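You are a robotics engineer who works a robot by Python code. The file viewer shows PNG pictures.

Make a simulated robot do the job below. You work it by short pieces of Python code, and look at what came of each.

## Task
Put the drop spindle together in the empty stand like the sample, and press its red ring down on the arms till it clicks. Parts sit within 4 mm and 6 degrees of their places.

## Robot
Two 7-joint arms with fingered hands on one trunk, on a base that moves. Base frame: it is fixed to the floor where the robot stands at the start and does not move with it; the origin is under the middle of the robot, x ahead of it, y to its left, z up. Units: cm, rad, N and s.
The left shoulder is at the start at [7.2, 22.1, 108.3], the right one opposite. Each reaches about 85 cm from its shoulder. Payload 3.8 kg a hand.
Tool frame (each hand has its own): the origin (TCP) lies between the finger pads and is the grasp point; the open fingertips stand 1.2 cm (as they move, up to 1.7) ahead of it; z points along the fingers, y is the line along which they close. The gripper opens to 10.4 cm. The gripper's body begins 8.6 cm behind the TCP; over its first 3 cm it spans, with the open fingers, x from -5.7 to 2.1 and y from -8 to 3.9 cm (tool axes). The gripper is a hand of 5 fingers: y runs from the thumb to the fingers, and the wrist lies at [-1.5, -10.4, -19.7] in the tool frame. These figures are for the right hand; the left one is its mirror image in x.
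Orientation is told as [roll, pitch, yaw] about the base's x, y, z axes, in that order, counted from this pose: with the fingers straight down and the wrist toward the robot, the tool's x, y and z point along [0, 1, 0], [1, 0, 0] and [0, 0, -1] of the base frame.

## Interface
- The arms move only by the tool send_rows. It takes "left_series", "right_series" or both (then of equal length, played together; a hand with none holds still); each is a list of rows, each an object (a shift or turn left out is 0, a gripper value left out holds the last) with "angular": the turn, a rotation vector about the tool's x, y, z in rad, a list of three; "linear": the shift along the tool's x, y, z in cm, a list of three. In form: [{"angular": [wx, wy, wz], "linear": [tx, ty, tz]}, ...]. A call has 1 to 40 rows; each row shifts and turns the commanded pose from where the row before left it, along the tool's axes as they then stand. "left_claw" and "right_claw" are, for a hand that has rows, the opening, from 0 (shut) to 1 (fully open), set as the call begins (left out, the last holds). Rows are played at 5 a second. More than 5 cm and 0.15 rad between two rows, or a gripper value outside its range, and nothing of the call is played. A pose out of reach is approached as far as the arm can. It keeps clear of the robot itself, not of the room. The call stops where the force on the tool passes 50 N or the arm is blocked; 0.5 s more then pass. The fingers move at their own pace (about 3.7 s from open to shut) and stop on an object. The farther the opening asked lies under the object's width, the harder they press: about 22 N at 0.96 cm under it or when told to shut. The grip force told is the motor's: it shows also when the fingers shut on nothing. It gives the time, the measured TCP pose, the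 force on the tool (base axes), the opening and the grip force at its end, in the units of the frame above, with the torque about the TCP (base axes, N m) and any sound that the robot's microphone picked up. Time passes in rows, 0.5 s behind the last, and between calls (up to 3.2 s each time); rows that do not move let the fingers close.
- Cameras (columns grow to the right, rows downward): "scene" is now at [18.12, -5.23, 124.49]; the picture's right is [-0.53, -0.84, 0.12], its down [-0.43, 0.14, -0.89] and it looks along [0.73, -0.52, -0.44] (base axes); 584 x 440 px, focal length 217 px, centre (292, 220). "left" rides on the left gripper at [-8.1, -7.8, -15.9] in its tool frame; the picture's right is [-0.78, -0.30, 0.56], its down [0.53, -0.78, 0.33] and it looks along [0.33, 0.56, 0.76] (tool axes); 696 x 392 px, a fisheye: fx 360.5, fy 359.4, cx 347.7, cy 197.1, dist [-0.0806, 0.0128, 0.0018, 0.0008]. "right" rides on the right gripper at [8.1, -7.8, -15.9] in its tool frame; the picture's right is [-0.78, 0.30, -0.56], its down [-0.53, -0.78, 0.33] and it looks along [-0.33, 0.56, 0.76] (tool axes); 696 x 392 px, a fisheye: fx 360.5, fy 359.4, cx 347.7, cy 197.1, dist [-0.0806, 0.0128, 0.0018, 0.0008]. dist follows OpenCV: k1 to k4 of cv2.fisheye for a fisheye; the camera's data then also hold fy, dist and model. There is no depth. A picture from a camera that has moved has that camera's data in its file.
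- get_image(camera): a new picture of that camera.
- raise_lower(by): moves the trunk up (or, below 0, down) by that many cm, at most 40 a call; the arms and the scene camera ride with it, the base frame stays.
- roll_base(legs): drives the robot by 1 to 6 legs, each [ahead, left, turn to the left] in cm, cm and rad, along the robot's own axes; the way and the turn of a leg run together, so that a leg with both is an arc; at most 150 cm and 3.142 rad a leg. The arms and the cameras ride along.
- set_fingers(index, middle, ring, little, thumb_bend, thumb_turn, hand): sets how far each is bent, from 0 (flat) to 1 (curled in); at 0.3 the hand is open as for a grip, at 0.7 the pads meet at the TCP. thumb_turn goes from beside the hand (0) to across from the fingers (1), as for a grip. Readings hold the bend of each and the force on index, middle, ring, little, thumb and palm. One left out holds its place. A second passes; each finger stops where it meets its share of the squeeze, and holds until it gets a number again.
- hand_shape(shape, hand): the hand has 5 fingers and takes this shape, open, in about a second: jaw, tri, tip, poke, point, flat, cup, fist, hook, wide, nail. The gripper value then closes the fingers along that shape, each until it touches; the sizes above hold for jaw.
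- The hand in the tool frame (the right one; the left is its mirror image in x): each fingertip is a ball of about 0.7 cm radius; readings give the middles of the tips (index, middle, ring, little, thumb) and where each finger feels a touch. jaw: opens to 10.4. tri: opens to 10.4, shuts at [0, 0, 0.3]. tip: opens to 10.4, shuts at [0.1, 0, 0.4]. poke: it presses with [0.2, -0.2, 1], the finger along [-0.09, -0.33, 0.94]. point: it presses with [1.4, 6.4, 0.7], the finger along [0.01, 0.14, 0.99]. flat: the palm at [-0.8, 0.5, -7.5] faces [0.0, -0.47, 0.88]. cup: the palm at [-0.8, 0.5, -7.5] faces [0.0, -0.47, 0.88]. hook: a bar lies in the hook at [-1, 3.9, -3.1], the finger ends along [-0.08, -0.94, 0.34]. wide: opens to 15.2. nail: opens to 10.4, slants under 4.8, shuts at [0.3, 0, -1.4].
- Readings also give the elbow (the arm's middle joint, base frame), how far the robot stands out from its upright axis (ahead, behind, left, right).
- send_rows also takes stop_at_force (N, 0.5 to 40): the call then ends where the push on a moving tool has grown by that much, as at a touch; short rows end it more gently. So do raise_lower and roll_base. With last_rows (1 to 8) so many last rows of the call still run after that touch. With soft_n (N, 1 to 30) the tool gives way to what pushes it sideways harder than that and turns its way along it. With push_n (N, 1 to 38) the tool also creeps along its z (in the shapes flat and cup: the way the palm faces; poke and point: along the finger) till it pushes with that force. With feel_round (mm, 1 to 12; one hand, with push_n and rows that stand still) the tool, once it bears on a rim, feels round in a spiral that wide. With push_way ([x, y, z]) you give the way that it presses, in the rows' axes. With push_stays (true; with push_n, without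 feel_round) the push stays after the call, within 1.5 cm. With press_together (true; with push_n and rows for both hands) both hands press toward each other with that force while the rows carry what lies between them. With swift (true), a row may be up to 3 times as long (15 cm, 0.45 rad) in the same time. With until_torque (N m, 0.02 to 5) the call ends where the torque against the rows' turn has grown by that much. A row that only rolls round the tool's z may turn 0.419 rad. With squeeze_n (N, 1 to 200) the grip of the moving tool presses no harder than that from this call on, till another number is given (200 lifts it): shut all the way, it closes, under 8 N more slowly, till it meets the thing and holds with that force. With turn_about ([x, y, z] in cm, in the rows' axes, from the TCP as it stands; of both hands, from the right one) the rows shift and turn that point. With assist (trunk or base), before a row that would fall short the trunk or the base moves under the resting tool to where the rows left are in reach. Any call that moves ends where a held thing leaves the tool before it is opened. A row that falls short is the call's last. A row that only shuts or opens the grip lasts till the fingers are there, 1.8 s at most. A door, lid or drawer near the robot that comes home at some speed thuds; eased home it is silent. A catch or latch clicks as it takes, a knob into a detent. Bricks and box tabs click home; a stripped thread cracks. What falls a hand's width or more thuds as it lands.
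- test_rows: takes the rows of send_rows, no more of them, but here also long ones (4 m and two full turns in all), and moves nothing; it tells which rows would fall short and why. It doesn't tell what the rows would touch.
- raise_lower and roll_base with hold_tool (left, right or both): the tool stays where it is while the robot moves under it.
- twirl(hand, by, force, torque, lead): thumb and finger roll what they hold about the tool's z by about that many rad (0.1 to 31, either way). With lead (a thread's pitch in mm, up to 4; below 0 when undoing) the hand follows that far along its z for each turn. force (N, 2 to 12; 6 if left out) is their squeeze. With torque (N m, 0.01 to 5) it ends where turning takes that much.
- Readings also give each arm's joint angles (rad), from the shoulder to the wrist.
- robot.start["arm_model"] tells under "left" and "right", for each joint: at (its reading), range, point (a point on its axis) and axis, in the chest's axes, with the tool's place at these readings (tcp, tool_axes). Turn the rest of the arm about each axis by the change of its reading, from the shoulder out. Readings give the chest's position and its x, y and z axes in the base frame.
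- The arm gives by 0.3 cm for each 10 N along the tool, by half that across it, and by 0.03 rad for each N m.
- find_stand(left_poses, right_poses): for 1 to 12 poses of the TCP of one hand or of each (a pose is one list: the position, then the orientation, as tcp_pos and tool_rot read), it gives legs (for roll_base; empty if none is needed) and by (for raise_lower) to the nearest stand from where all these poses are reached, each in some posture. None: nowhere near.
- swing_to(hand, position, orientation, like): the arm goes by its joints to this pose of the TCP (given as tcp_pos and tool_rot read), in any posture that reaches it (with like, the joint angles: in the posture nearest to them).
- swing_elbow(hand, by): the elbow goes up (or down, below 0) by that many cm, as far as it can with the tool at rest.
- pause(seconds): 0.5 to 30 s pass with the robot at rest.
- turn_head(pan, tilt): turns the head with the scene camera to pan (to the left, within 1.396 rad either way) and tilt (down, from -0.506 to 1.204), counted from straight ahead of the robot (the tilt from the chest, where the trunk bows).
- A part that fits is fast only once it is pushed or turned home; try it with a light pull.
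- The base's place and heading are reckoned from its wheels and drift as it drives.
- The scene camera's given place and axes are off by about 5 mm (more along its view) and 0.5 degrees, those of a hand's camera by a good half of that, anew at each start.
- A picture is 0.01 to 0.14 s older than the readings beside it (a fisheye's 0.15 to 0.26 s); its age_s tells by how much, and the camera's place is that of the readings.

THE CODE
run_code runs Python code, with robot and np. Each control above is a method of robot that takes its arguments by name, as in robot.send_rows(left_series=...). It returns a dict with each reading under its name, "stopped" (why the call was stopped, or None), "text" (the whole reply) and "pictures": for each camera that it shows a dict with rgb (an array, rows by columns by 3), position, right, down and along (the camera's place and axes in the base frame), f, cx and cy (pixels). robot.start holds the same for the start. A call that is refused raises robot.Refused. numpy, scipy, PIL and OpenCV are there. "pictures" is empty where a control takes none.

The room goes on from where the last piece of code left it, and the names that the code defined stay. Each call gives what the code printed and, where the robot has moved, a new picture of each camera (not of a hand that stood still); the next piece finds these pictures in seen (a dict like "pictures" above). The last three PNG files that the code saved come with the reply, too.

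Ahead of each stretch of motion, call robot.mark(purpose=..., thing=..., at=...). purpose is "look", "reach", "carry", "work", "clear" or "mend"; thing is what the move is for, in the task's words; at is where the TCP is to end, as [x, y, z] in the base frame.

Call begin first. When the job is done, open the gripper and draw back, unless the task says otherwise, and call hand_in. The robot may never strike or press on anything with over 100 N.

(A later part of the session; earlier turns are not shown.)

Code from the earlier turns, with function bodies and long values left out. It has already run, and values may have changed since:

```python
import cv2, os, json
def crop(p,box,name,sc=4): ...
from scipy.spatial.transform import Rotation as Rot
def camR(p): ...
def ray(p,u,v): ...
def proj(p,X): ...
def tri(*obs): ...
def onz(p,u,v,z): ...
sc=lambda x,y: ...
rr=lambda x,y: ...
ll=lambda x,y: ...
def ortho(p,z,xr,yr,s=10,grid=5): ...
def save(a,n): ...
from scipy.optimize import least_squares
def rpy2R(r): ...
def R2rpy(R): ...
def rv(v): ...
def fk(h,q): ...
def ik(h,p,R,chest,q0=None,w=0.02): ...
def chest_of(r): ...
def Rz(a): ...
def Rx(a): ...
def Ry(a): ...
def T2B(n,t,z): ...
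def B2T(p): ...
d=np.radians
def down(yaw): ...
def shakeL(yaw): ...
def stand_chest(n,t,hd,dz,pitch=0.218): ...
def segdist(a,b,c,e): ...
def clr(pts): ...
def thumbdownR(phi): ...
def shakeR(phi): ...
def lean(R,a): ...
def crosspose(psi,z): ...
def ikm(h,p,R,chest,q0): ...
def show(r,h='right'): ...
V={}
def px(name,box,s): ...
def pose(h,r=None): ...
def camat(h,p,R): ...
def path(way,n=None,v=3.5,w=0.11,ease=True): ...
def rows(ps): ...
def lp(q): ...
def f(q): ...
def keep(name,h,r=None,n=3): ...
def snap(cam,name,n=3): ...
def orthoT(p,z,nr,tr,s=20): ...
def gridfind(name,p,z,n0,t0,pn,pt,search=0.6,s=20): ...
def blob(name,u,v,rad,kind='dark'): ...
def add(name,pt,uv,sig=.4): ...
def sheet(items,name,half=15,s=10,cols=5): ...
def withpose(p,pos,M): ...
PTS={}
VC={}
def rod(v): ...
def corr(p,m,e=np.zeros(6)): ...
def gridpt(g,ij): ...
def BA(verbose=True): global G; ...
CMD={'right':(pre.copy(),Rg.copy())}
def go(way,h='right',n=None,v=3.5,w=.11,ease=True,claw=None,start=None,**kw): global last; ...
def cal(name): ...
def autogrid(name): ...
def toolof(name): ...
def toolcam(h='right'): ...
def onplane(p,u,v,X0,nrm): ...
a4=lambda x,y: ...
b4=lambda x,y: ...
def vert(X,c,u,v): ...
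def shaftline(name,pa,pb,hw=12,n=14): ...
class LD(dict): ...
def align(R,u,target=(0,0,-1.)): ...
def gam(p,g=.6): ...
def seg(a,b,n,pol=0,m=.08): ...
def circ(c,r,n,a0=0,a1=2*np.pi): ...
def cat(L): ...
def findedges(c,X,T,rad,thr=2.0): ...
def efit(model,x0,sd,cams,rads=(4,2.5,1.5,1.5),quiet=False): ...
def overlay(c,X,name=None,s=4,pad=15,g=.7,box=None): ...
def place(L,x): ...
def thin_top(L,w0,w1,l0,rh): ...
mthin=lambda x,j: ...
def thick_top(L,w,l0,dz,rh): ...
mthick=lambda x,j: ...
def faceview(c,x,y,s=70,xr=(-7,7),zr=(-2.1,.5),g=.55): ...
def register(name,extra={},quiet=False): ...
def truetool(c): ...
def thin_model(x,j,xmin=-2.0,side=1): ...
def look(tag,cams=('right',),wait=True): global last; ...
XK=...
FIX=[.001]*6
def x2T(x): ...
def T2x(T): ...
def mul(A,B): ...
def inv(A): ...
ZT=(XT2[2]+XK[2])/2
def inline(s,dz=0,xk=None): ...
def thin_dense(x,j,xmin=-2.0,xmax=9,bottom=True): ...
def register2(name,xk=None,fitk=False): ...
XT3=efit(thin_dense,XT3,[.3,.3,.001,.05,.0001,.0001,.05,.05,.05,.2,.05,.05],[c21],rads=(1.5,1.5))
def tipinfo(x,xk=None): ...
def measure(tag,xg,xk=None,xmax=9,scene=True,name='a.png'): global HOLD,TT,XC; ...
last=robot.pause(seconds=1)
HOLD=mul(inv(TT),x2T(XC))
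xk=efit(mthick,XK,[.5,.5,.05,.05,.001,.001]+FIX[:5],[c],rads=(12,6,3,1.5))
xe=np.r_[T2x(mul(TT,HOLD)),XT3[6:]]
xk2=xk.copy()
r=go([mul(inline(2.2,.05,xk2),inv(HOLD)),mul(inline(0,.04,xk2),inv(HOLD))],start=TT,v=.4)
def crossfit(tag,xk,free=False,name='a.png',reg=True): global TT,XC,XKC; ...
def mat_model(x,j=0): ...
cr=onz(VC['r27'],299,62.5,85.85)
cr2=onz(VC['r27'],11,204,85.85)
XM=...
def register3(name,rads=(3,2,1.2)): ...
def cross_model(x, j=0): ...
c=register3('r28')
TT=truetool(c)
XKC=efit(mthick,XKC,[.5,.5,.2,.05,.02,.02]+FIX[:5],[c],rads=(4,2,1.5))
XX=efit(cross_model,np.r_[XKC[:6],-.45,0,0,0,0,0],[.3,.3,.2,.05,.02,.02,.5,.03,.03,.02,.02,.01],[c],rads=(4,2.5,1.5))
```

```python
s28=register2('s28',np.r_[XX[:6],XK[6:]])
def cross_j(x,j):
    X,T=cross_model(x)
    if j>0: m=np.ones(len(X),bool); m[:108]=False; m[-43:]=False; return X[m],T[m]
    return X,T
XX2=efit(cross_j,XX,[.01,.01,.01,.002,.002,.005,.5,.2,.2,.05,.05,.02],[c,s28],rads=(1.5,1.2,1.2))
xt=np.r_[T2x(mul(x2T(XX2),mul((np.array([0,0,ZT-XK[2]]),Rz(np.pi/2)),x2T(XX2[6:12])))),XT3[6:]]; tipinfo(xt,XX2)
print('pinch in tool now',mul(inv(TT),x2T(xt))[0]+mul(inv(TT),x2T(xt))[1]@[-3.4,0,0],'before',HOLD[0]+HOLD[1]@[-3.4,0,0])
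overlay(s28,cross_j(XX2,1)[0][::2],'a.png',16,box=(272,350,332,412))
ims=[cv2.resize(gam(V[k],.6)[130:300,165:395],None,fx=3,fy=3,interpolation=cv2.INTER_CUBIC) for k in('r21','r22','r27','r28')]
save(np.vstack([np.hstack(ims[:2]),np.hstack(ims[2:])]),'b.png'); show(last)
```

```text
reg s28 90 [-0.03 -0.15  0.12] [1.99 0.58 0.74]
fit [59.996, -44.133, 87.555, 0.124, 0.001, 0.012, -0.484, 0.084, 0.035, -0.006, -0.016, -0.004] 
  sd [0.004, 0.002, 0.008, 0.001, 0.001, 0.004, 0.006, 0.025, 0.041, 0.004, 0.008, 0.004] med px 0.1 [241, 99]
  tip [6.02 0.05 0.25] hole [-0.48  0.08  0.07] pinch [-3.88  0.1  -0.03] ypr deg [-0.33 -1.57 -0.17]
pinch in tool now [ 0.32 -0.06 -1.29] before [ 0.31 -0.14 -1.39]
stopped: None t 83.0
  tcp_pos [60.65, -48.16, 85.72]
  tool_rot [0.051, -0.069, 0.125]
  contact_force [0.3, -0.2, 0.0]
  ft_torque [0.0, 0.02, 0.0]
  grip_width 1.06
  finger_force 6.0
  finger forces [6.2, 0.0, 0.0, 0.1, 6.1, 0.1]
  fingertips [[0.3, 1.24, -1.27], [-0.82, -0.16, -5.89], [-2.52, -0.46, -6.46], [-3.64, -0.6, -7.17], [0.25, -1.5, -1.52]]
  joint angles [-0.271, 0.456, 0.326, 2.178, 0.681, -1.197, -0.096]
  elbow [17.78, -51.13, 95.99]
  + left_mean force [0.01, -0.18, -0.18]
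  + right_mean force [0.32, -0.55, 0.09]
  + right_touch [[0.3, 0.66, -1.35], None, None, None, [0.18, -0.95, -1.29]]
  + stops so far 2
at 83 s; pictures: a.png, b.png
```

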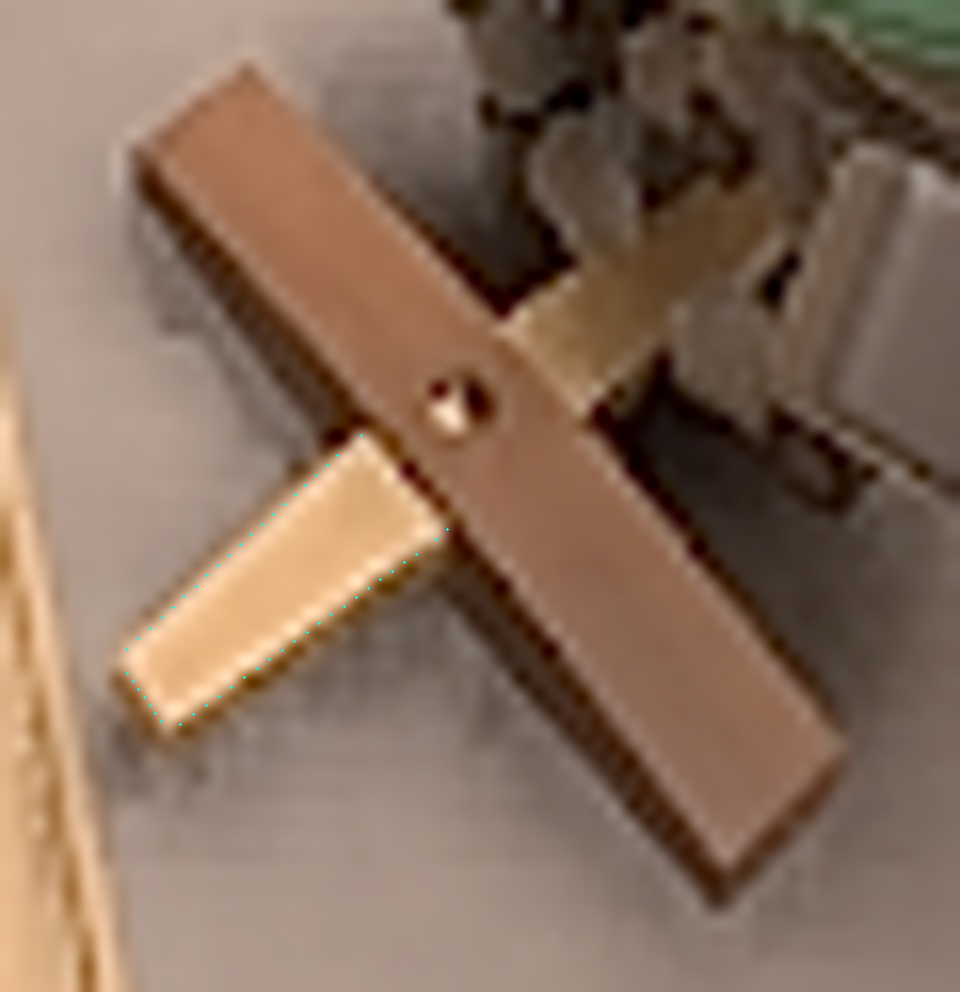

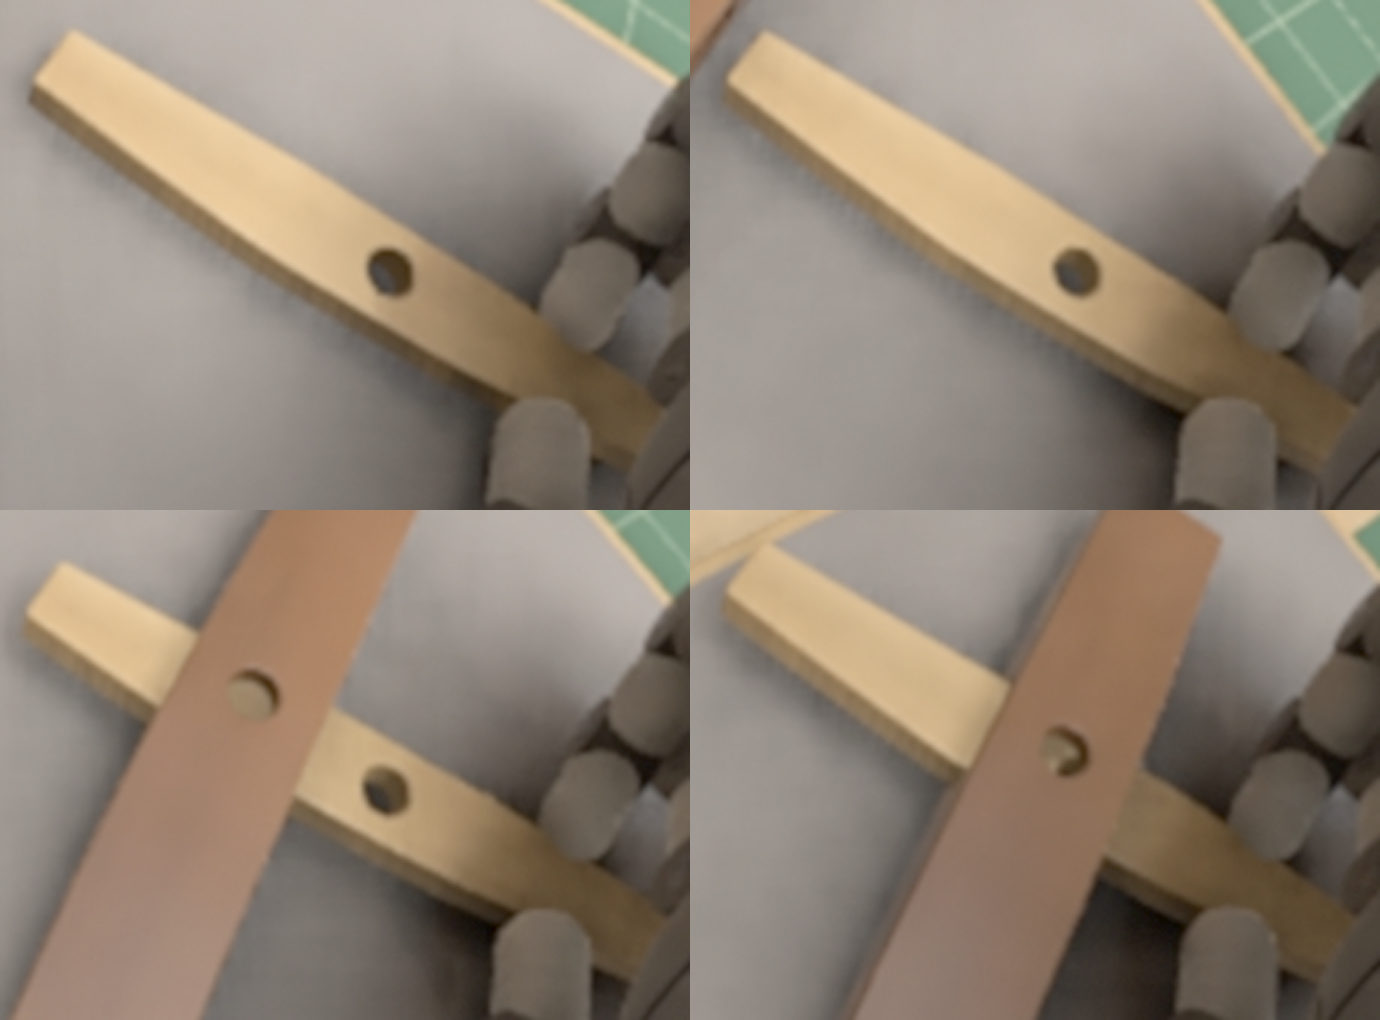

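```python
def slide(ds,dy=0,dz=0,n=4):
    R=inline(0,xk=XX)[1]; return go([(TT[0]+R@[ds,dy,dz],TT[1])],start=TT,n=n,ease=False)
def crosslook(tag,guess,free=False,name='a.png'):
    global XX,TT,c
    look(tag,('right','scene')); c=register3('r%s'%tag); Told=TT; TT=truetool(c); old=XX.copy(); R=inline(0,xk=XX)[1]
    best=None
    for fr in(0,.5,1):
        x0=np.r_[XX[:6],XK[6:]]; x0[:3]+=fr*(TT[0]-Told[0])*[1,1,0]
        xk_=efit(mthick,x0,[.5,.5,.2,.05,.02,.02]+FIX[:5],[c],rads=(4,2,1.5),quiet=True)
        E=findedges(c,*mthick(xk_,0),3); sc_=(np.linalg.norm(E[0]-proj(c,mthick(xk_,0)[0]),axis=1)<.5).sum()
        if best is None or sc_>best[0]: best=(sc_,xk_)
    xk_=best[1]; g=old[6]+(R.T@(TT[0]-Told[0]-(xk_[:3]-old[:3])))[0]
    XX=efit(cross_model,np.r_[xk_[:6],g,0,0,0,0,0],[.3,.3,.2,.05,.02,.02,.5,.03,.03,.02,.02,.01],[c],rads=(4,2.5,1.5))
    print('hand moved',R.T@(TT[0]-Told[0]),'dark moved',R.T@(XX[:3]-old[:3]),'offset',XX[6].round(2))
    overlay(c,cross_model(XX)[0],name,4,box=(140,90,420,370))
XX=XX2.copy(); r=slide(.48); crosslook(29,0); crop(gam(V['r29'],.5),(270,190,330,250),'b.png',10)
```

```text
reg r29 [-0.01  0.03 -0.01] [-0.41  1.89 -0.76] 0.0138784869003458
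fit [60.108, -43.968, 87.433, 0.133, -0.001, -0.001, -0.241, 0.021, 0.019, -0.005, -0.044, -0.007] 
  sd [0.007, 0.003, 0.015, 0.001, 0.002, 0.007, 0.012, 0.016, 0.027, 0.005, 0.011, 0.004] med px 0.1 [241]
hand moved [ 0.42 -0.19 -0.11] dark moved [ 0.15 -0.13 -0.12] offset -0.24
at 85 s; pictures: scene, right, a.png, b.png
```

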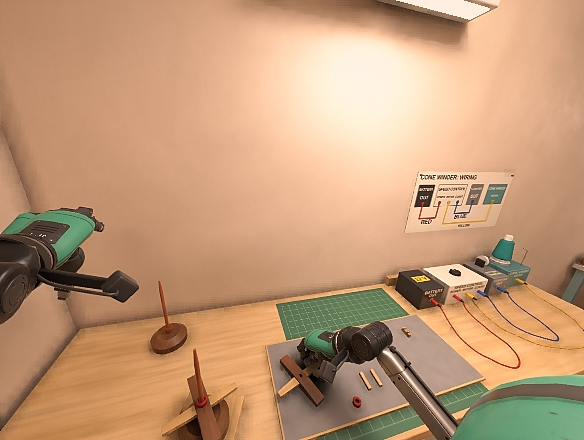

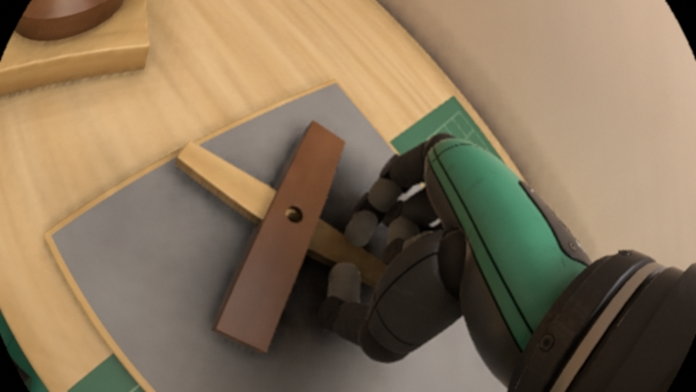

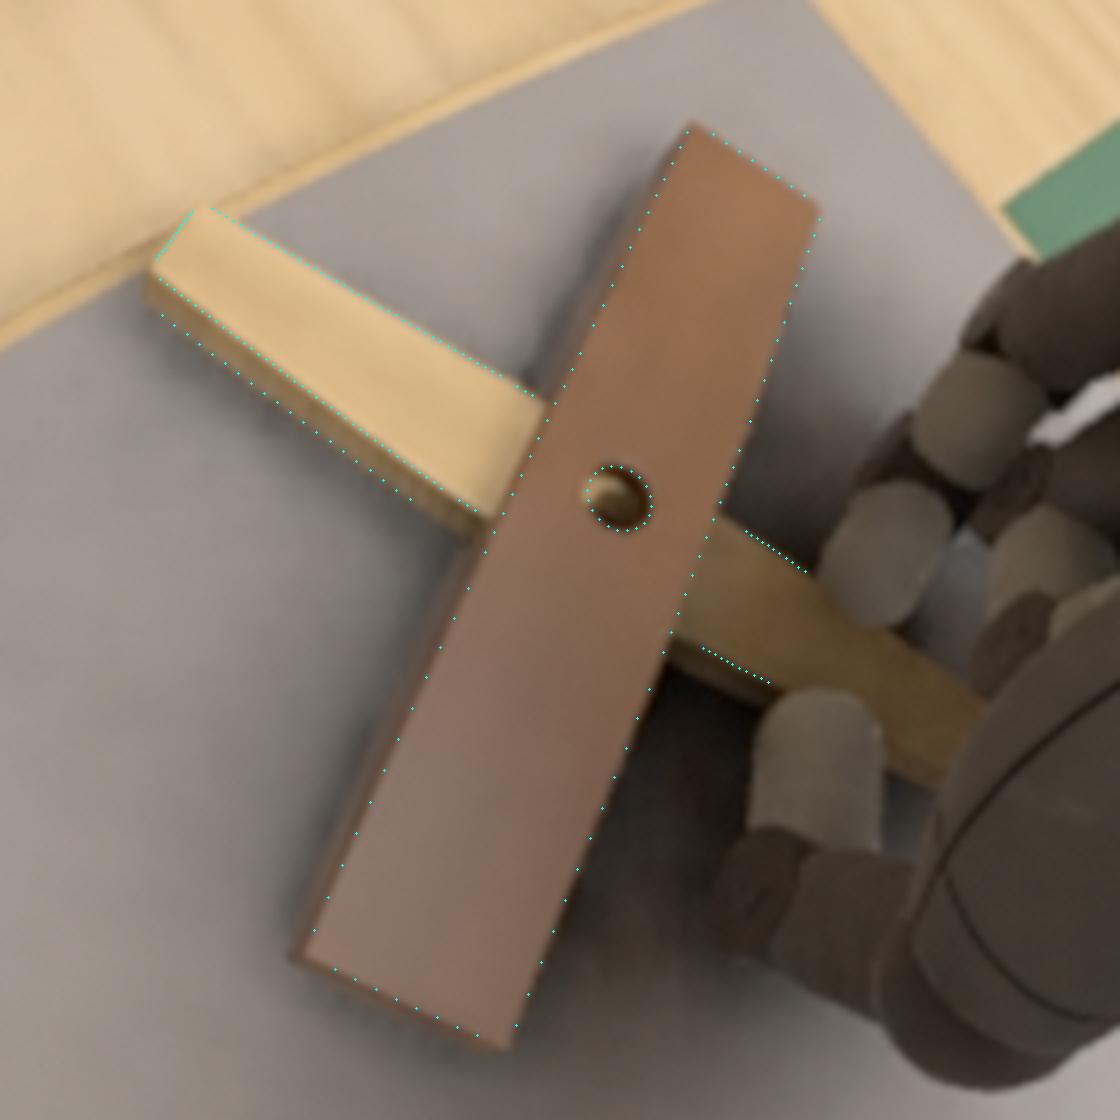

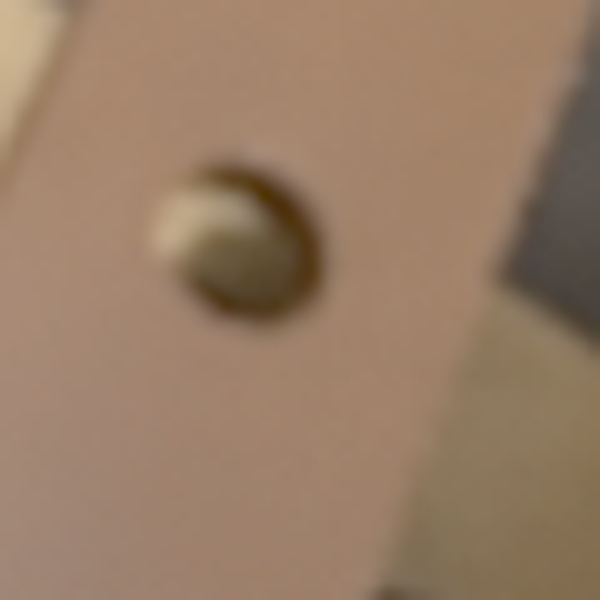

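```python
R=inline(0,xk=XX)[1]
r=go([(TT[0]+R@[.27,0,.06],TT[1])],start=TT,n=5,ease=False,claw=0,squeeze_n=13); show(r); crosslook(30,0); crop(gam(V['r30'],.5),(270,190,330,250),'b.png',10)
```

```text
stopped: None t 86.0
  tcp_pos [60.64, -47.47, 85.67]
  tool_rot [0.051, -0.069, 0.125]
  contact_force [-0.1, -0.5, 0.1]
  ft_torque [0.01, 0.0, -0.01]
  grip_width 0.96
  finger_force 13.1
  finger forces [13.1, 0.0, 0.0, 0.1, 12.8, 0.1]
  fingertips [[0.3, 1.24, -1.27], [-0.82, -0.16, -5.89], [-2.5, -0.47, -6.61], [-3.71, -0.51, -7.1], [0.25, -1.43, -1.49]]
  joint angles [-0.271, 0.449, 0.309, 2.192, 0.658, -1.201, -0.079]
  elbow [17.28, -50.74, 96.04]
  + right_touch [[0.06, 0.77, -1.03], None, None, None, [0.08, -0.83, -1.07]]
  + right joints allow a turn about the tool's z of [2.094, -3.491]
  + stops so far 2
reg r30 [-0.09  0.07  0.09] [-0.24  0.31  0.74] 0.0122656904565243
fit [59.828, -43.756, 87.535, 0.159, -0.0, 0.009, -0.126, 0.028, 0.004, -0.001, -0.036, -0.001] 
  sd [0.006, 0.003, 0.015, 0.001, 0.002, 0.006, 0.012, 0.014, 0.024, 0.005, 0.01, 0.004] med px 0.1 [240]
hand moved [0.4  0.15 0.13] dark moved [0.25 0.25 0.1 ] offset -0.13
at 87 s; pictures: scene, right, a.png, b.png
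```

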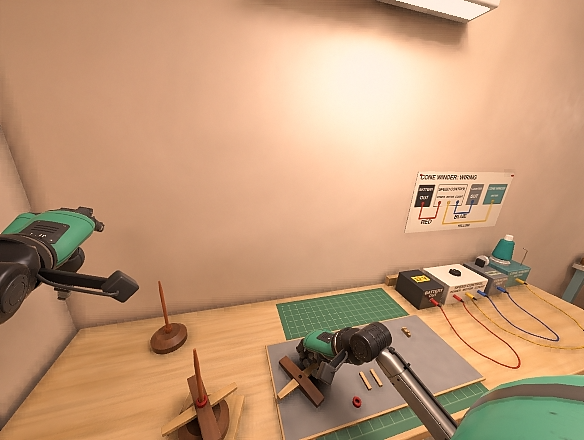

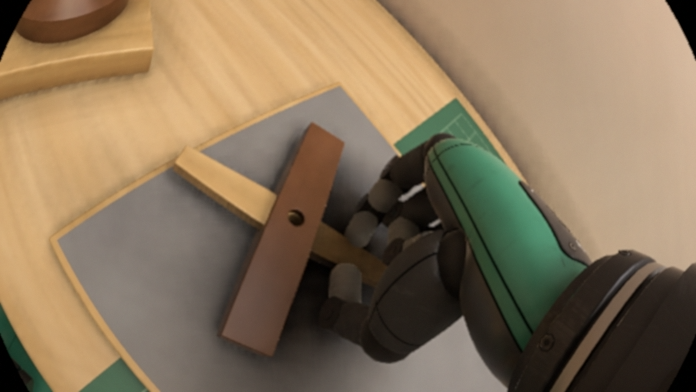

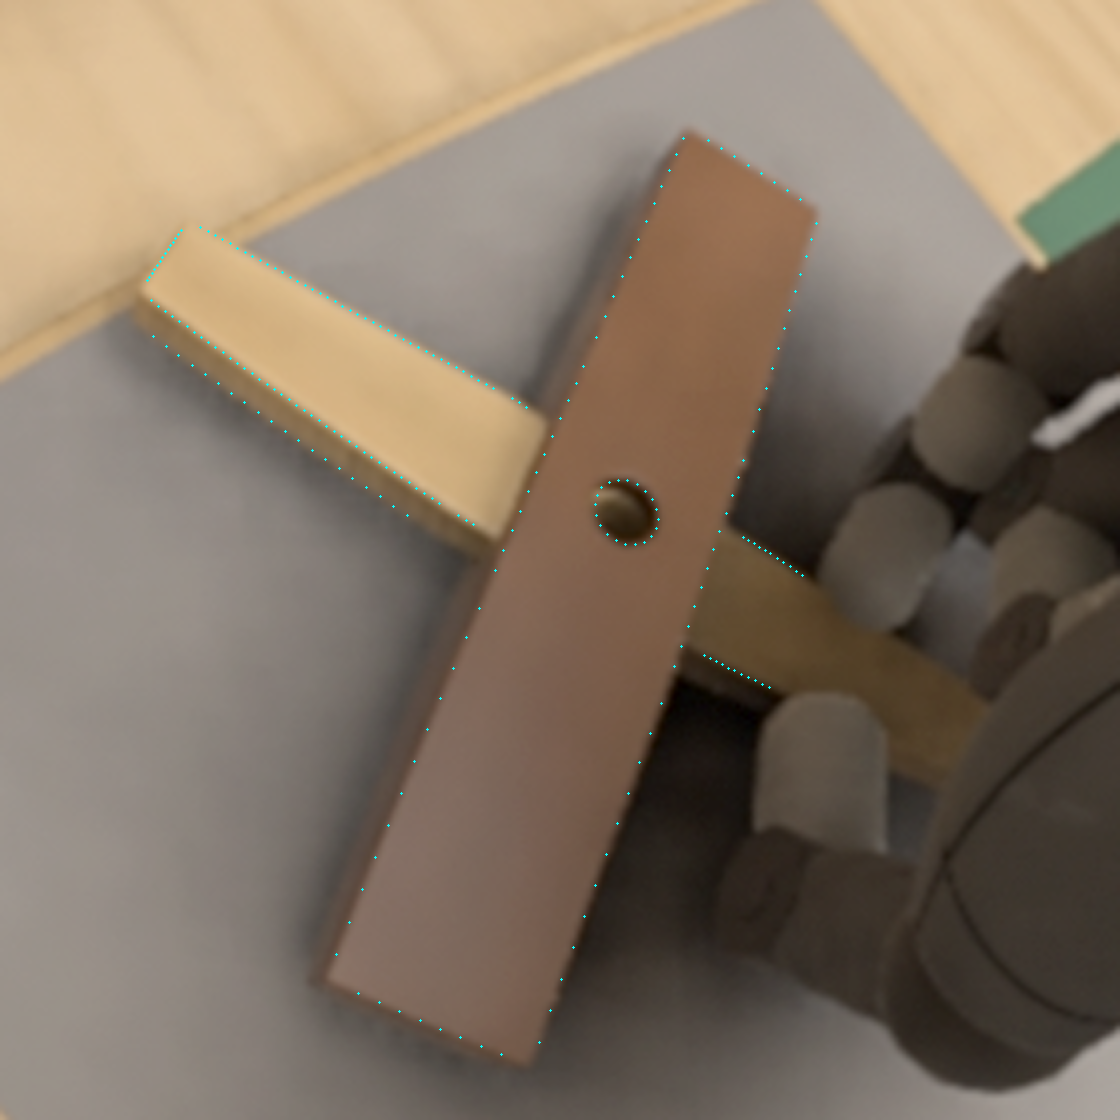

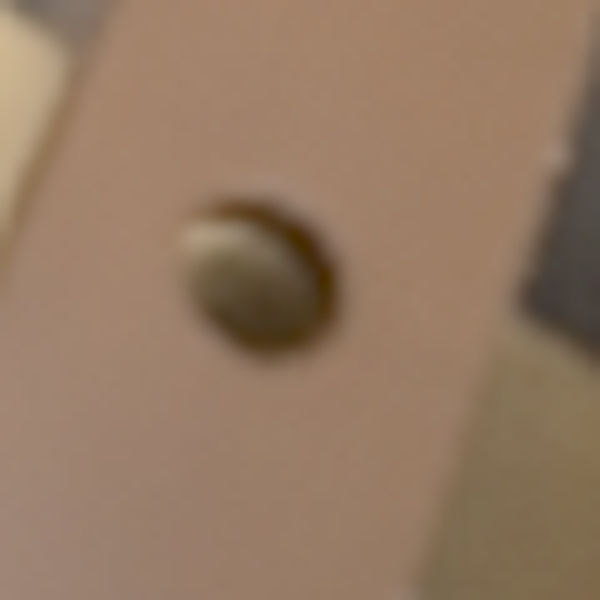

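```python
R=inline(0,xk=XX)[1]; HOLDK=mul(inv(TT),x2T(XX)); print(HOLDK[0])
robot.mark(purpose='carry',thing='crossed arms of the drop spindle',at=[88.7,-22.9,89.6])
r=go([(TT[0]+R@[.2,0,0],TT[1])],start=TT,n=2,ease=False)
r=go([(TT[0]+R@[.2,0,1.6],TT[1])],n=5); show(r)
def crossair(tag,name='a.png',reg=False,rads=(10,6,3,1.5),cams=('right','scene')):
    global XX,TT,c,HOLDK
    look(tag,cams); c=register3('r%s'%tag) if reg else cal('r%s'%tag); TT=truetool(c)
    xk_=efit(mthick,np.r_[T2x(mul(TT,HOLDK)),XK[6:]],[.5,.5,.5,.1,.1,.15]+FIX[:5],[c],rads=rads,quiet=True)
    XX=efit(cross_model,np.r_[xk_[:6],XX[6],0,0,0,0,0],[.3,.3,.3,.05,.05,.1,.3,.03,.03,.02,.01,.01],[c],rads=(4,2.5,1.5))
    new=mul(inv(TT),x2T(XX)); D=mul(inv(HOLDK),new); print('change in hand',D[0],np.degrees(T2x(D)[3:]),'tilt deg',np.degrees(XX[4:6]),'offset',XX[6].round(2)); HOLDK=new
    overlay(c,cross_model(XX)[0],name,4,box=(140,90,420,380))
crossair(31,reg=True); crop(V['s31'],(270,320,370,420),'c.png',9)
```

```text
[ 3.79 -0.08 -1.63]
stopped: None t 88.8
  tcp_pos [60.55, -47.41, 87.31]
  tool_rot [0.051, -0.071, 0.124]
  contact_force [-0.8, 0.2, 0.4]
  ft_torque [0.0, -0.02, 0.03]
  grip_width 0.95
  finger_force 12.8
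  finger forces [12.8, 0.1, 0.0, 0.0, 12.7, 0.0]
  fingertips [[0.3, 1.24, -1.27], [-0.82, -0.16, -5.89], [-2.5, -0.47, -6.61], [-3.71, -0.51, -7.1], [0.25, -1.43, -1.49]]
  joint angles [-0.257, 0.463, 0.325, 2.227, 0.672, -1.246, -0.056]
  elbow [17.7, -51.32, 96.0]
  + right_touch [[0.19, 0.68, -1.05], None, None, None, [0.11, -0.89, -1.11]]
  + right joints allow a turn about the tool's z of [1.92, -3.491]
  + stops so far 2
reg r31 [-0.04 -0.01 -0.06] [-1.1   1.66  0.24] 0.021644459566488722
fit [59.95, -43.807, 88.897, 0.157, -0.013, 0.011, -0.045, 0.043, 0.03, 0.012, -0.014, -0.002] 
  sd [0.007, 0.004, 0.016, 0.001, 0.002, 0.006, 0.012, 0.021, 0.038, 0.006, 0.012, 0.004] med px 0.11 [231]
change in hand [ 0.04 -0.11 -0.24] [-0.14 -0.69  0.1 ] tilt deg [-0.72  0.64] offset -0.04
at 89 s; pictures: scene, right, a.png, c.png
```

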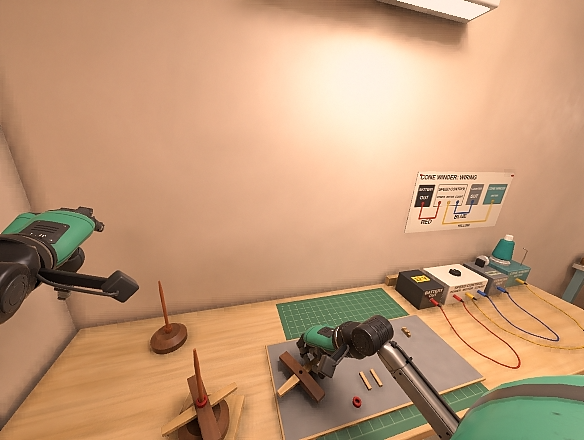

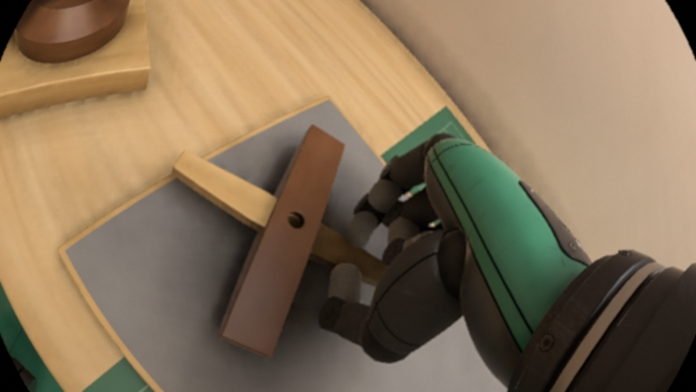

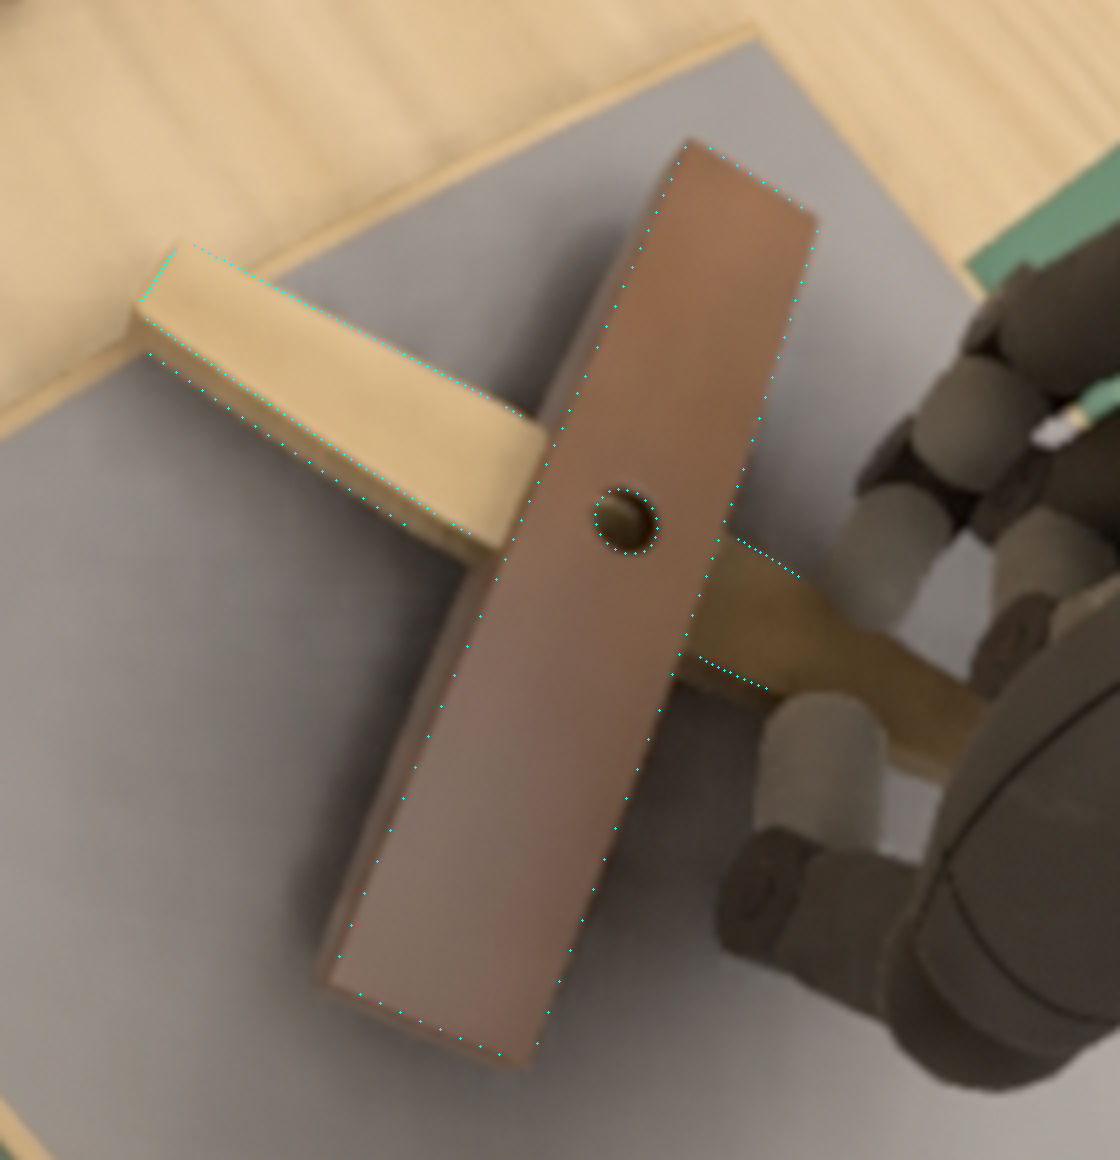

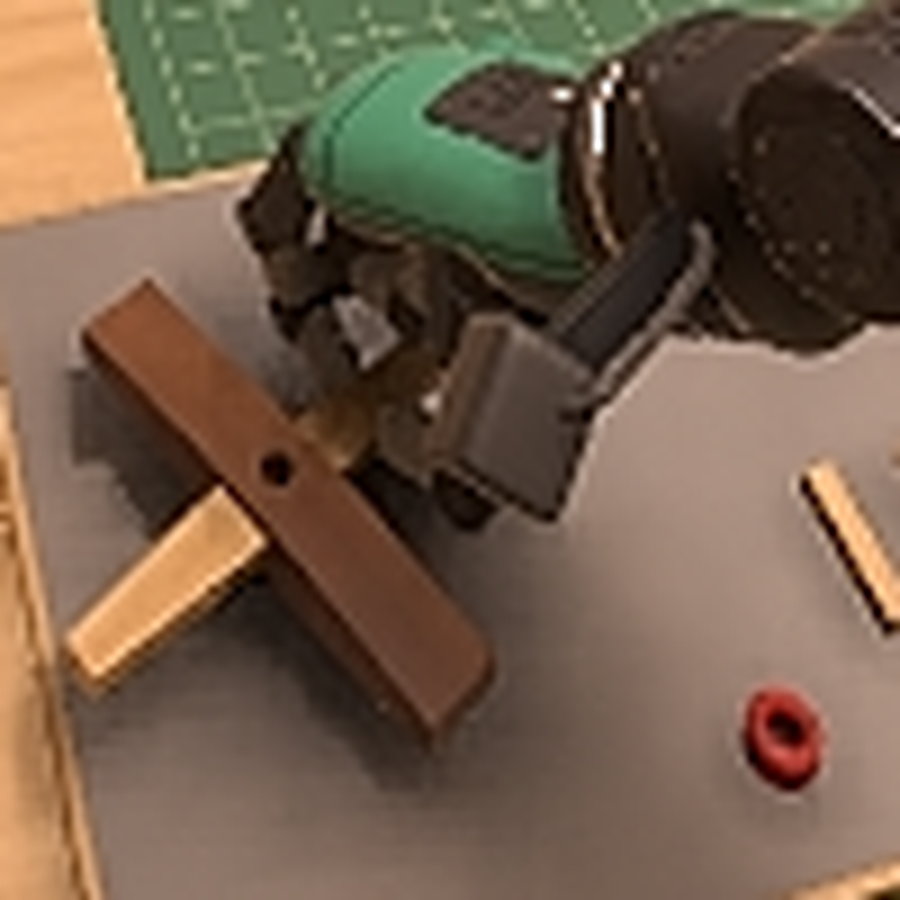

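```python
def samp_model(x,j):
    X,T=cat(thick_top(*XK[6:11])[:8]); m=np.abs(X[:,0])>2.5; R=x2T(x)[1]; return X[m]@R.T+x[:3],T[m]@R.T
a=tri((VC['r1'],57.5,108),(VC['s1'],192,378))[0]; b=onz(VC['r1'],16,171,a[2]); print(a,b)
XS=efit(samp_model,[*((a+b)/2+[0,0,.4]),np.arctan2(*(a-b)[1::-1]),0,0],[.5,.5,.5,.1,1e-4,1e-4],[VC['r1'],VC['l1'],VC['s1']],rads=(3,2,1.5)); print('sample yaw',np.degrees(XS[3]),B2T(XS[:3]))
overlay(VC['r1'],samp_model(XS,0)[0],'a.png',8)
SAMP=np.r_[XS[:2],106.9]
pLc,RLc=pose('left')
LH=[([-.5,5.8,.3],.8),([1,5.9,.4],.8),([2.8,6,0],.8),([-1,6.3,-1.5],.9),([-1.3,5.8,-4],1),([-1.4,3,-8.3],1.2),([0,-5.9,.2],.9),([0,-5.8,-2.5],1),([-.3,-5,-6],1.4),([-.5,-3.5,-10],2),([0,0,-11],2.3),([1.5,-6,-14],4),([-8.6,-8.6,-17],2.5),([-4,-8,-16.5],1.5)]
LHW=[(pLc+RLc@np.array(a),r_) for a,r_ in LH]
RH=[([8.6,-8.6,-17],2.5),([4,-8,-16.5],1.5),([7,-10.5,-20],1),([-1.5,-6,-14],4),([-1.5,-10.4,-19.7],6.5),([1.3,3,-8.3],1.2),([1,4.5,-4],1),([.3,-4.5,-3],1.1),([.5,-3.5,-10],2)]
def gapL(p,R): return round(min(np.linalg.norm(p+R@np.array(a)-b)-r1_-r2_ for a,r1_ in RH for b,r2_ in LHW),1)
print([B2T(b).round(1).tolist() for b,_ in LHW])
TIP=PTS['tip'].copy(); cst=chest_of(last)
def crossat(xy,z,yaw): return mul((np.array([xy[0],xy[1],z]),Rz(yaw)),inv(HOLDK))
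for yaw in(3,15,30,45):
    for z in(107.5,103,98,91.6):
        p,R=crossat(TIP,z,d(yaw)); q,e,pts=ikm('right',p,R,cst,[1,.4,-.6,1.2,.7,-1.3,0]); print(yaw,z,'gapL',gapL(p,R),round(e,2),q,B2T(pts[3]),B2T(pts[5]),clr(pts))
```

```text
[ 67.94 -22.22  93.12] [ 55.63 -23.38  93.12]
fit [61.774, -22.935, 93.595, 0.065, -0.0, -0.0] 
  sd [0.01, 0.007, 0.019, 0.001, 0.0, 0.0] med px 0.18 [49, 24, 44]
sample yaw 3.7113359054663464 [65.79 -3.66 93.6 ]
[[82.0, 13.2, 122.7], [82.0, 14.6, 123.2], [81.6, 16.1, 124.1], [81.3, 12.1, 124.1], [79.4, 11.0, 125.5], [74.6, 9.9, 126.7], [72.9, 15.0, 115.6], [71.3, 14.1, 117.5], [69.7, 12.6, 120.4], [68.4, 10.9, 124.1], [70.4, 10.7, 127.2], [63.7, 11.8, 126.0], [61.0, 1.7, 123.2], [61.3, 6.1, 124.7]]
3 107.5 gapL -0.0 0.0 [ 1.3   0.23 -0.81  1.14  0.56 -1.38  0.59] [ 61.48 -24.8  113.31] [ 81.48  -1.38 124.99] 16.4
3 103 gapL 3.1 0.0 [ 1.22  0.24 -0.82  1.15  0.53 -1.31  0.61] [ 60.85 -25.29 111.15] [ 81.48  -1.38 120.49] 14.2
3 98 gapL 6.3 0.0 [ 1.16  0.25 -0.87  1.13  0.51 -1.21  0.64] [ 60.19 -25.76 109.39] [ 81.48  -1.38 115.49] 12.0
3 91.6 gapL 9.4 0.0 [ 1.1   0.24 -0.94  1.06  0.49 -1.07  0.67] [ 59.35 -25.73 107.67] [ 81.48  -1.38 109.09] 10.2
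15 107.5 gapL 1.6 0.0 [ 1.32  0.24 -0.8   1.07  0.72 -1.29  0.34] [ 61.71 -25.09 114.03] [ 83.59  -3.04 124.99] 17.6
15 103 gapL 4.6 0.0 [ 1.24  0.24 -0.8   1.08  0.69 -1.22  0.34] [ 61.09 -25.46 111.77] [ 83.59  -3.04 120.49] 15.5
15 98 gapL 7.8 0.0 [ 1.16  0.23 -0.8   1.05  0.64 -1.13  0.33] [ 60.21 -25.46 109.52] [ 83.59  -3.04 115.49] 13.3
15 91.6 gapL 10.6 0.0 [ 1.1   0.23 -0.86  0.97  0.64 -0.99  0.34] [ 59.38 -25.33 107.81] [ 83.59  -3.04 109.09] 11.7
30 107.5 gapL 4.0 0.0 [ 1.39  0.22 -0.81  0.89  0.96 -1.21 -0.03] [ 62.02 -24.36 115.9 ] [ 86.63  -4.44 124.99] 18.9
30 103 gapL 6.5 0.0 [ 1.31  0.22 -0.81  0.9   0.93 -1.14 -0.04] [ 61.52 -24.6  113.56] [ 86.63  -4.44 120.49] 16.9
30 98 gapL 9.8 0.0 [ 1.22  0.2  -0.78  0.87  0.88 -1.07 -0.08] [ 60.71 -24.3  111.18] [ 86.63  -4.44 115.49] 14.8
30 91.6 gapL 12.6 0.0 [ 1.16  0.17 -0.79  0.77  0.88 -0.94 -0.14] [ 59.81 -23.56 109.31] [ 86.63  -4.44 109.09] 12.9
45 107.5 gapL 6.5 0.0 [ 1.54  0.13 -0.93  0.54  1.31 -1.16 -0.47] [ 61.91 -21.52 119.82] [ 89.93  -5.01 124.99] 19.9
45 103 gapL 8.5 0.0 [ 1.47  0.15 -0.97  0.56  1.33 -1.09 -0.49] [ 61.83 -21.94 117.67] [ 89.93  -5.01 120.49] 18.0
45 98 gapL 11.5 0.0 [ 1.37  0.1  -0.81  0.51  1.18 -1.05 -0.56] [ 61.12 -20.97 115.08] [ 89.93  -5.01 115.49] 15.3
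45 91.6 gapL 14.9 0.12 [ 1.43  0.03 -1.42  0.25  1.87 -0.84 -0.75] [ 60.35 -18.45 115.35] [ 89.77  -5.06 109.08] 12.8
at 89 s; pictures: a.png
```

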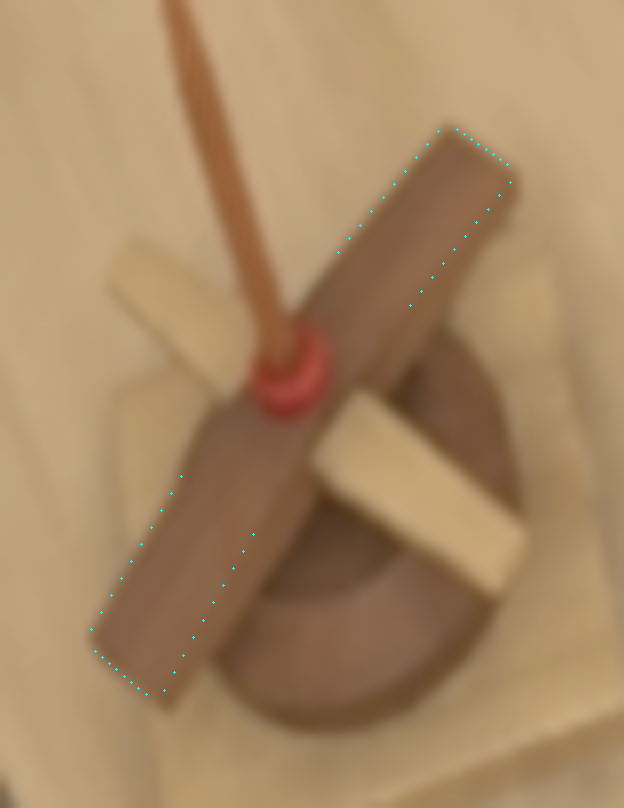

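```python
w1=crossat(T2B(79,-19,0),98,d(16)); w2=crossat(T2B(88,-4,0),107.4,d(28)); w3=crossat(TIP-[.3,1.0,0],107.4,d(32))
ps=path([TT,w1,w2,w3],v=2.0); print(len(ps),robot.test_rows(right_series=rows(ps))['text'][:60])
q=np.array(last['right_joint angles'])
for i,(p,R) in enumerate(ps):
    q,e,pts=ik('right',p,R,cst,q); K=mul((p,R),HOLDK); ends=np.array([K[0]+K[1]@x for x in([0,6.5,-1],[6.5,0,-1],[-6.5,0,-1],[0,0,-1.7])])
    if i%2==0 or i==len(ps)-1: print(i,q,B2T(pts[3]),'arm-sample',clr(pts),'gapL',gapL(p,R),'cross-sample',np.linalg.norm((ends-SAMP)[:,:2],axis=1).min().round(1),'cross-shaft',np.linalg.norm((ends-TIP)[:,:2],axis=1).min().round(1),'z',ends[3,2].round(1))
```

```text
26 every row is in reach
right fingertips at the last pose, as 
0 [-0.25  0.47  0.32  2.23  0.67 -1.25 -0.05] [ 32.23 -43.8   96.06] arm-sample 31.0 gapL 27.3 cross-sample 14.7 cross-shaft 32.4 z 87.2
2 [-0.19  0.54  0.29  2.2   0.71 -1.27 -0.01] [ 34.64 -44.88  96.73] arm-sample 30.5 gapL 26.1 cross-sample 14.5 cross-shaft 31.3 z 88.7
4 [-0.04  0.68  0.2   2.14  0.78 -1.29  0.07] [ 39.22 -46.64  98.68] arm-sample 29.5 gapL 23.9 cross-sample 14.0 cross-shaft 29.0 z 91.4
6 [ 0.13  0.8   0.07  2.06  0.85 -1.3   0.13] [ 43.48 -47.65 101.12] arm-sample 28.8 gapL 21.9 cross-sample 13.7 cross-shaft 26.5 z 94.0
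8 [ 0.32  0.79 -0.04  1.97  0.88 -1.35  0.11] [ 47.05 -46.27 101.98] arm-sample 28.5 gapL 20.3 cross-sample 13.8 cross-shaft 24.0 z 96.3
10 [ 0.5   0.76 -0.14  1.87  0.89 -1.4   0.08] [ 50.37 -44.26 102.9 ] arm-sample 28.3 gapL 18.8 cross-sample 14.1 cross-shaft 21.4 z 98.6
12 [ 0.68  0.71 -0.25  1.77  0.9  -1.43  0.06] [ 53.53 -41.94 104.31] arm-sample 28.0 gapL 17.2 cross-sample 14.4 cross-shaft 18.2 z 101.0
14 [ 0.85  0.66 -0.36  1.65  0.91 -1.44  0.04] [ 56.29 -39.58 106.25] arm-sample 27.3 gapL 15.9 cross-sample 15.0 cross-shaft 14.8 z 103.2
16 [ 1.01  0.61 -0.49  1.52  0.95 -1.42  0.03] [ 58.53 -37.4  108.59] arm-sample 26.4 gapL 14.9 cross-sample 16.2 cross-shaft 11.3 z 104.9
18 [ 1.15  0.57 -0.64  1.38  1.   -1.35  0.03] [ 60.2  -35.43 111.05] arm-sample 25.4 gapL 14.5 cross-sample 17.8 cross-shaft 8.0 z 105.7
20 [ 1.27  0.52 -0.8   1.25  1.07 -1.27  0.02] [ 61.42 -33.35 113.46] arm-sample 24.2 gapL 12.1 cross-sample 18.8 cross-shaft 5.2 z 105.7
22 [ 1.41  0.45 -1.    1.09  1.18 -1.16  0.02] [ 62.38 -30.82 116.45] arm-sample 23.1 gapL 9.0 cross-sample 19.7 cross-shaft 3.7 z 105.7
24 [ 1.52  0.36 -1.16  0.93  1.3  -1.08 -0.  ] [ 62.73 -27.78 118.83] arm-sample 22.0 gapL 5.9 cross-sample 20.9 cross-shaft 1.7 z 105.7
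25 [ 1.54  0.34 -1.19  0.9   1.32 -1.07 -0.01] [ 62.73 -27.07 119.24] arm-sample 21.7 gapL 5.4 cross-sample 21.1 cross-shaft 1.0 z 105.7
at 89 s; pictures: scene
```

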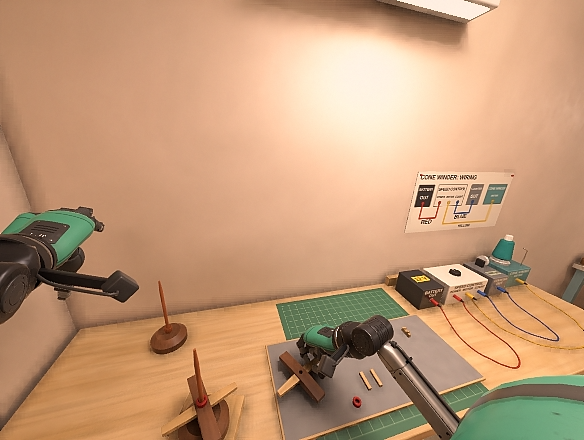

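```python
robot.mark(purpose='carry',thing='crossed arms of the drop spindle',at=[float(x) for x in crossat(TIP,91.5,d(4))[0]])
w3=crossat(T2B(89.3,3.2,0),107.4,d(31))
r=go([w1,w2,w3],start=TT,v=2.0); show(r); print(B2T(r['right_elbow']))
crossair(32,cams=('right','scene','left')); crop(V['l32'],(440,60,696,350),'b.png',4); crop(V['s32'],(130,220,230,360),'c.png',8)
print(proj(c,TIP),proj(c,PTS['stand']+[0,0,1.7]))
```

```text
stopped: None t 94.4
  tcp_pos [88.33, -26.33, 105.82]
  tool_rot [0.041, -0.057, 0.499]
  contact_force [0.3, -0.1, 0.4]
  ft_torque [-0.01, -0.01, 0.0]
  grip_width 0.98
  finger_force 12.4
  finger forces [12.8, 0.0, 0.0, 0.0, 12.6, 0.0]
  fingertips [[0.3, 1.24, -1.27], [-0.82, -0.16, -5.89], [-2.5, -0.47, -6.61], [-3.71, -0.51, -7.1], [0.25, -1.43, -1.49]]
  joint angles [1.183, 0.209, -0.447, 1.107, 0.714, -1.393, -0.127]
  elbow [50.48, -42.27, 110.85]
  + right_touch [[0.03, 0.65, -0.99], None, None, None, [0.1, -0.92, -1.11]]
  + right joints allow a turn about the tool's z of [1.571, -0.698]
  + stops so far 2
[ 60.72 -25.46 110.85]
fit [86.295, -23.247, 107.831, 0.523, 0.015, -0.005, -0.13, -0.181, -0.329, 0.002, 0.015, -0.026] 
  sd [0.007, 0.003, 0.016, 0.001, 0.002, 0.006, 0.015, 0.03, 0.052, 0.006, 0.012, 0.006] med px 0.1 [246]
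change in hand [-0.22  0.13  0.34] [-0.42  1.13 -0.35] tilt deg [ 0.89 -0.27] offset -0.13
[[263.9  164.09]] [[210.89 239.44]]
at 95 s; pictures: scene, right, a.png, b.png, c.png
```

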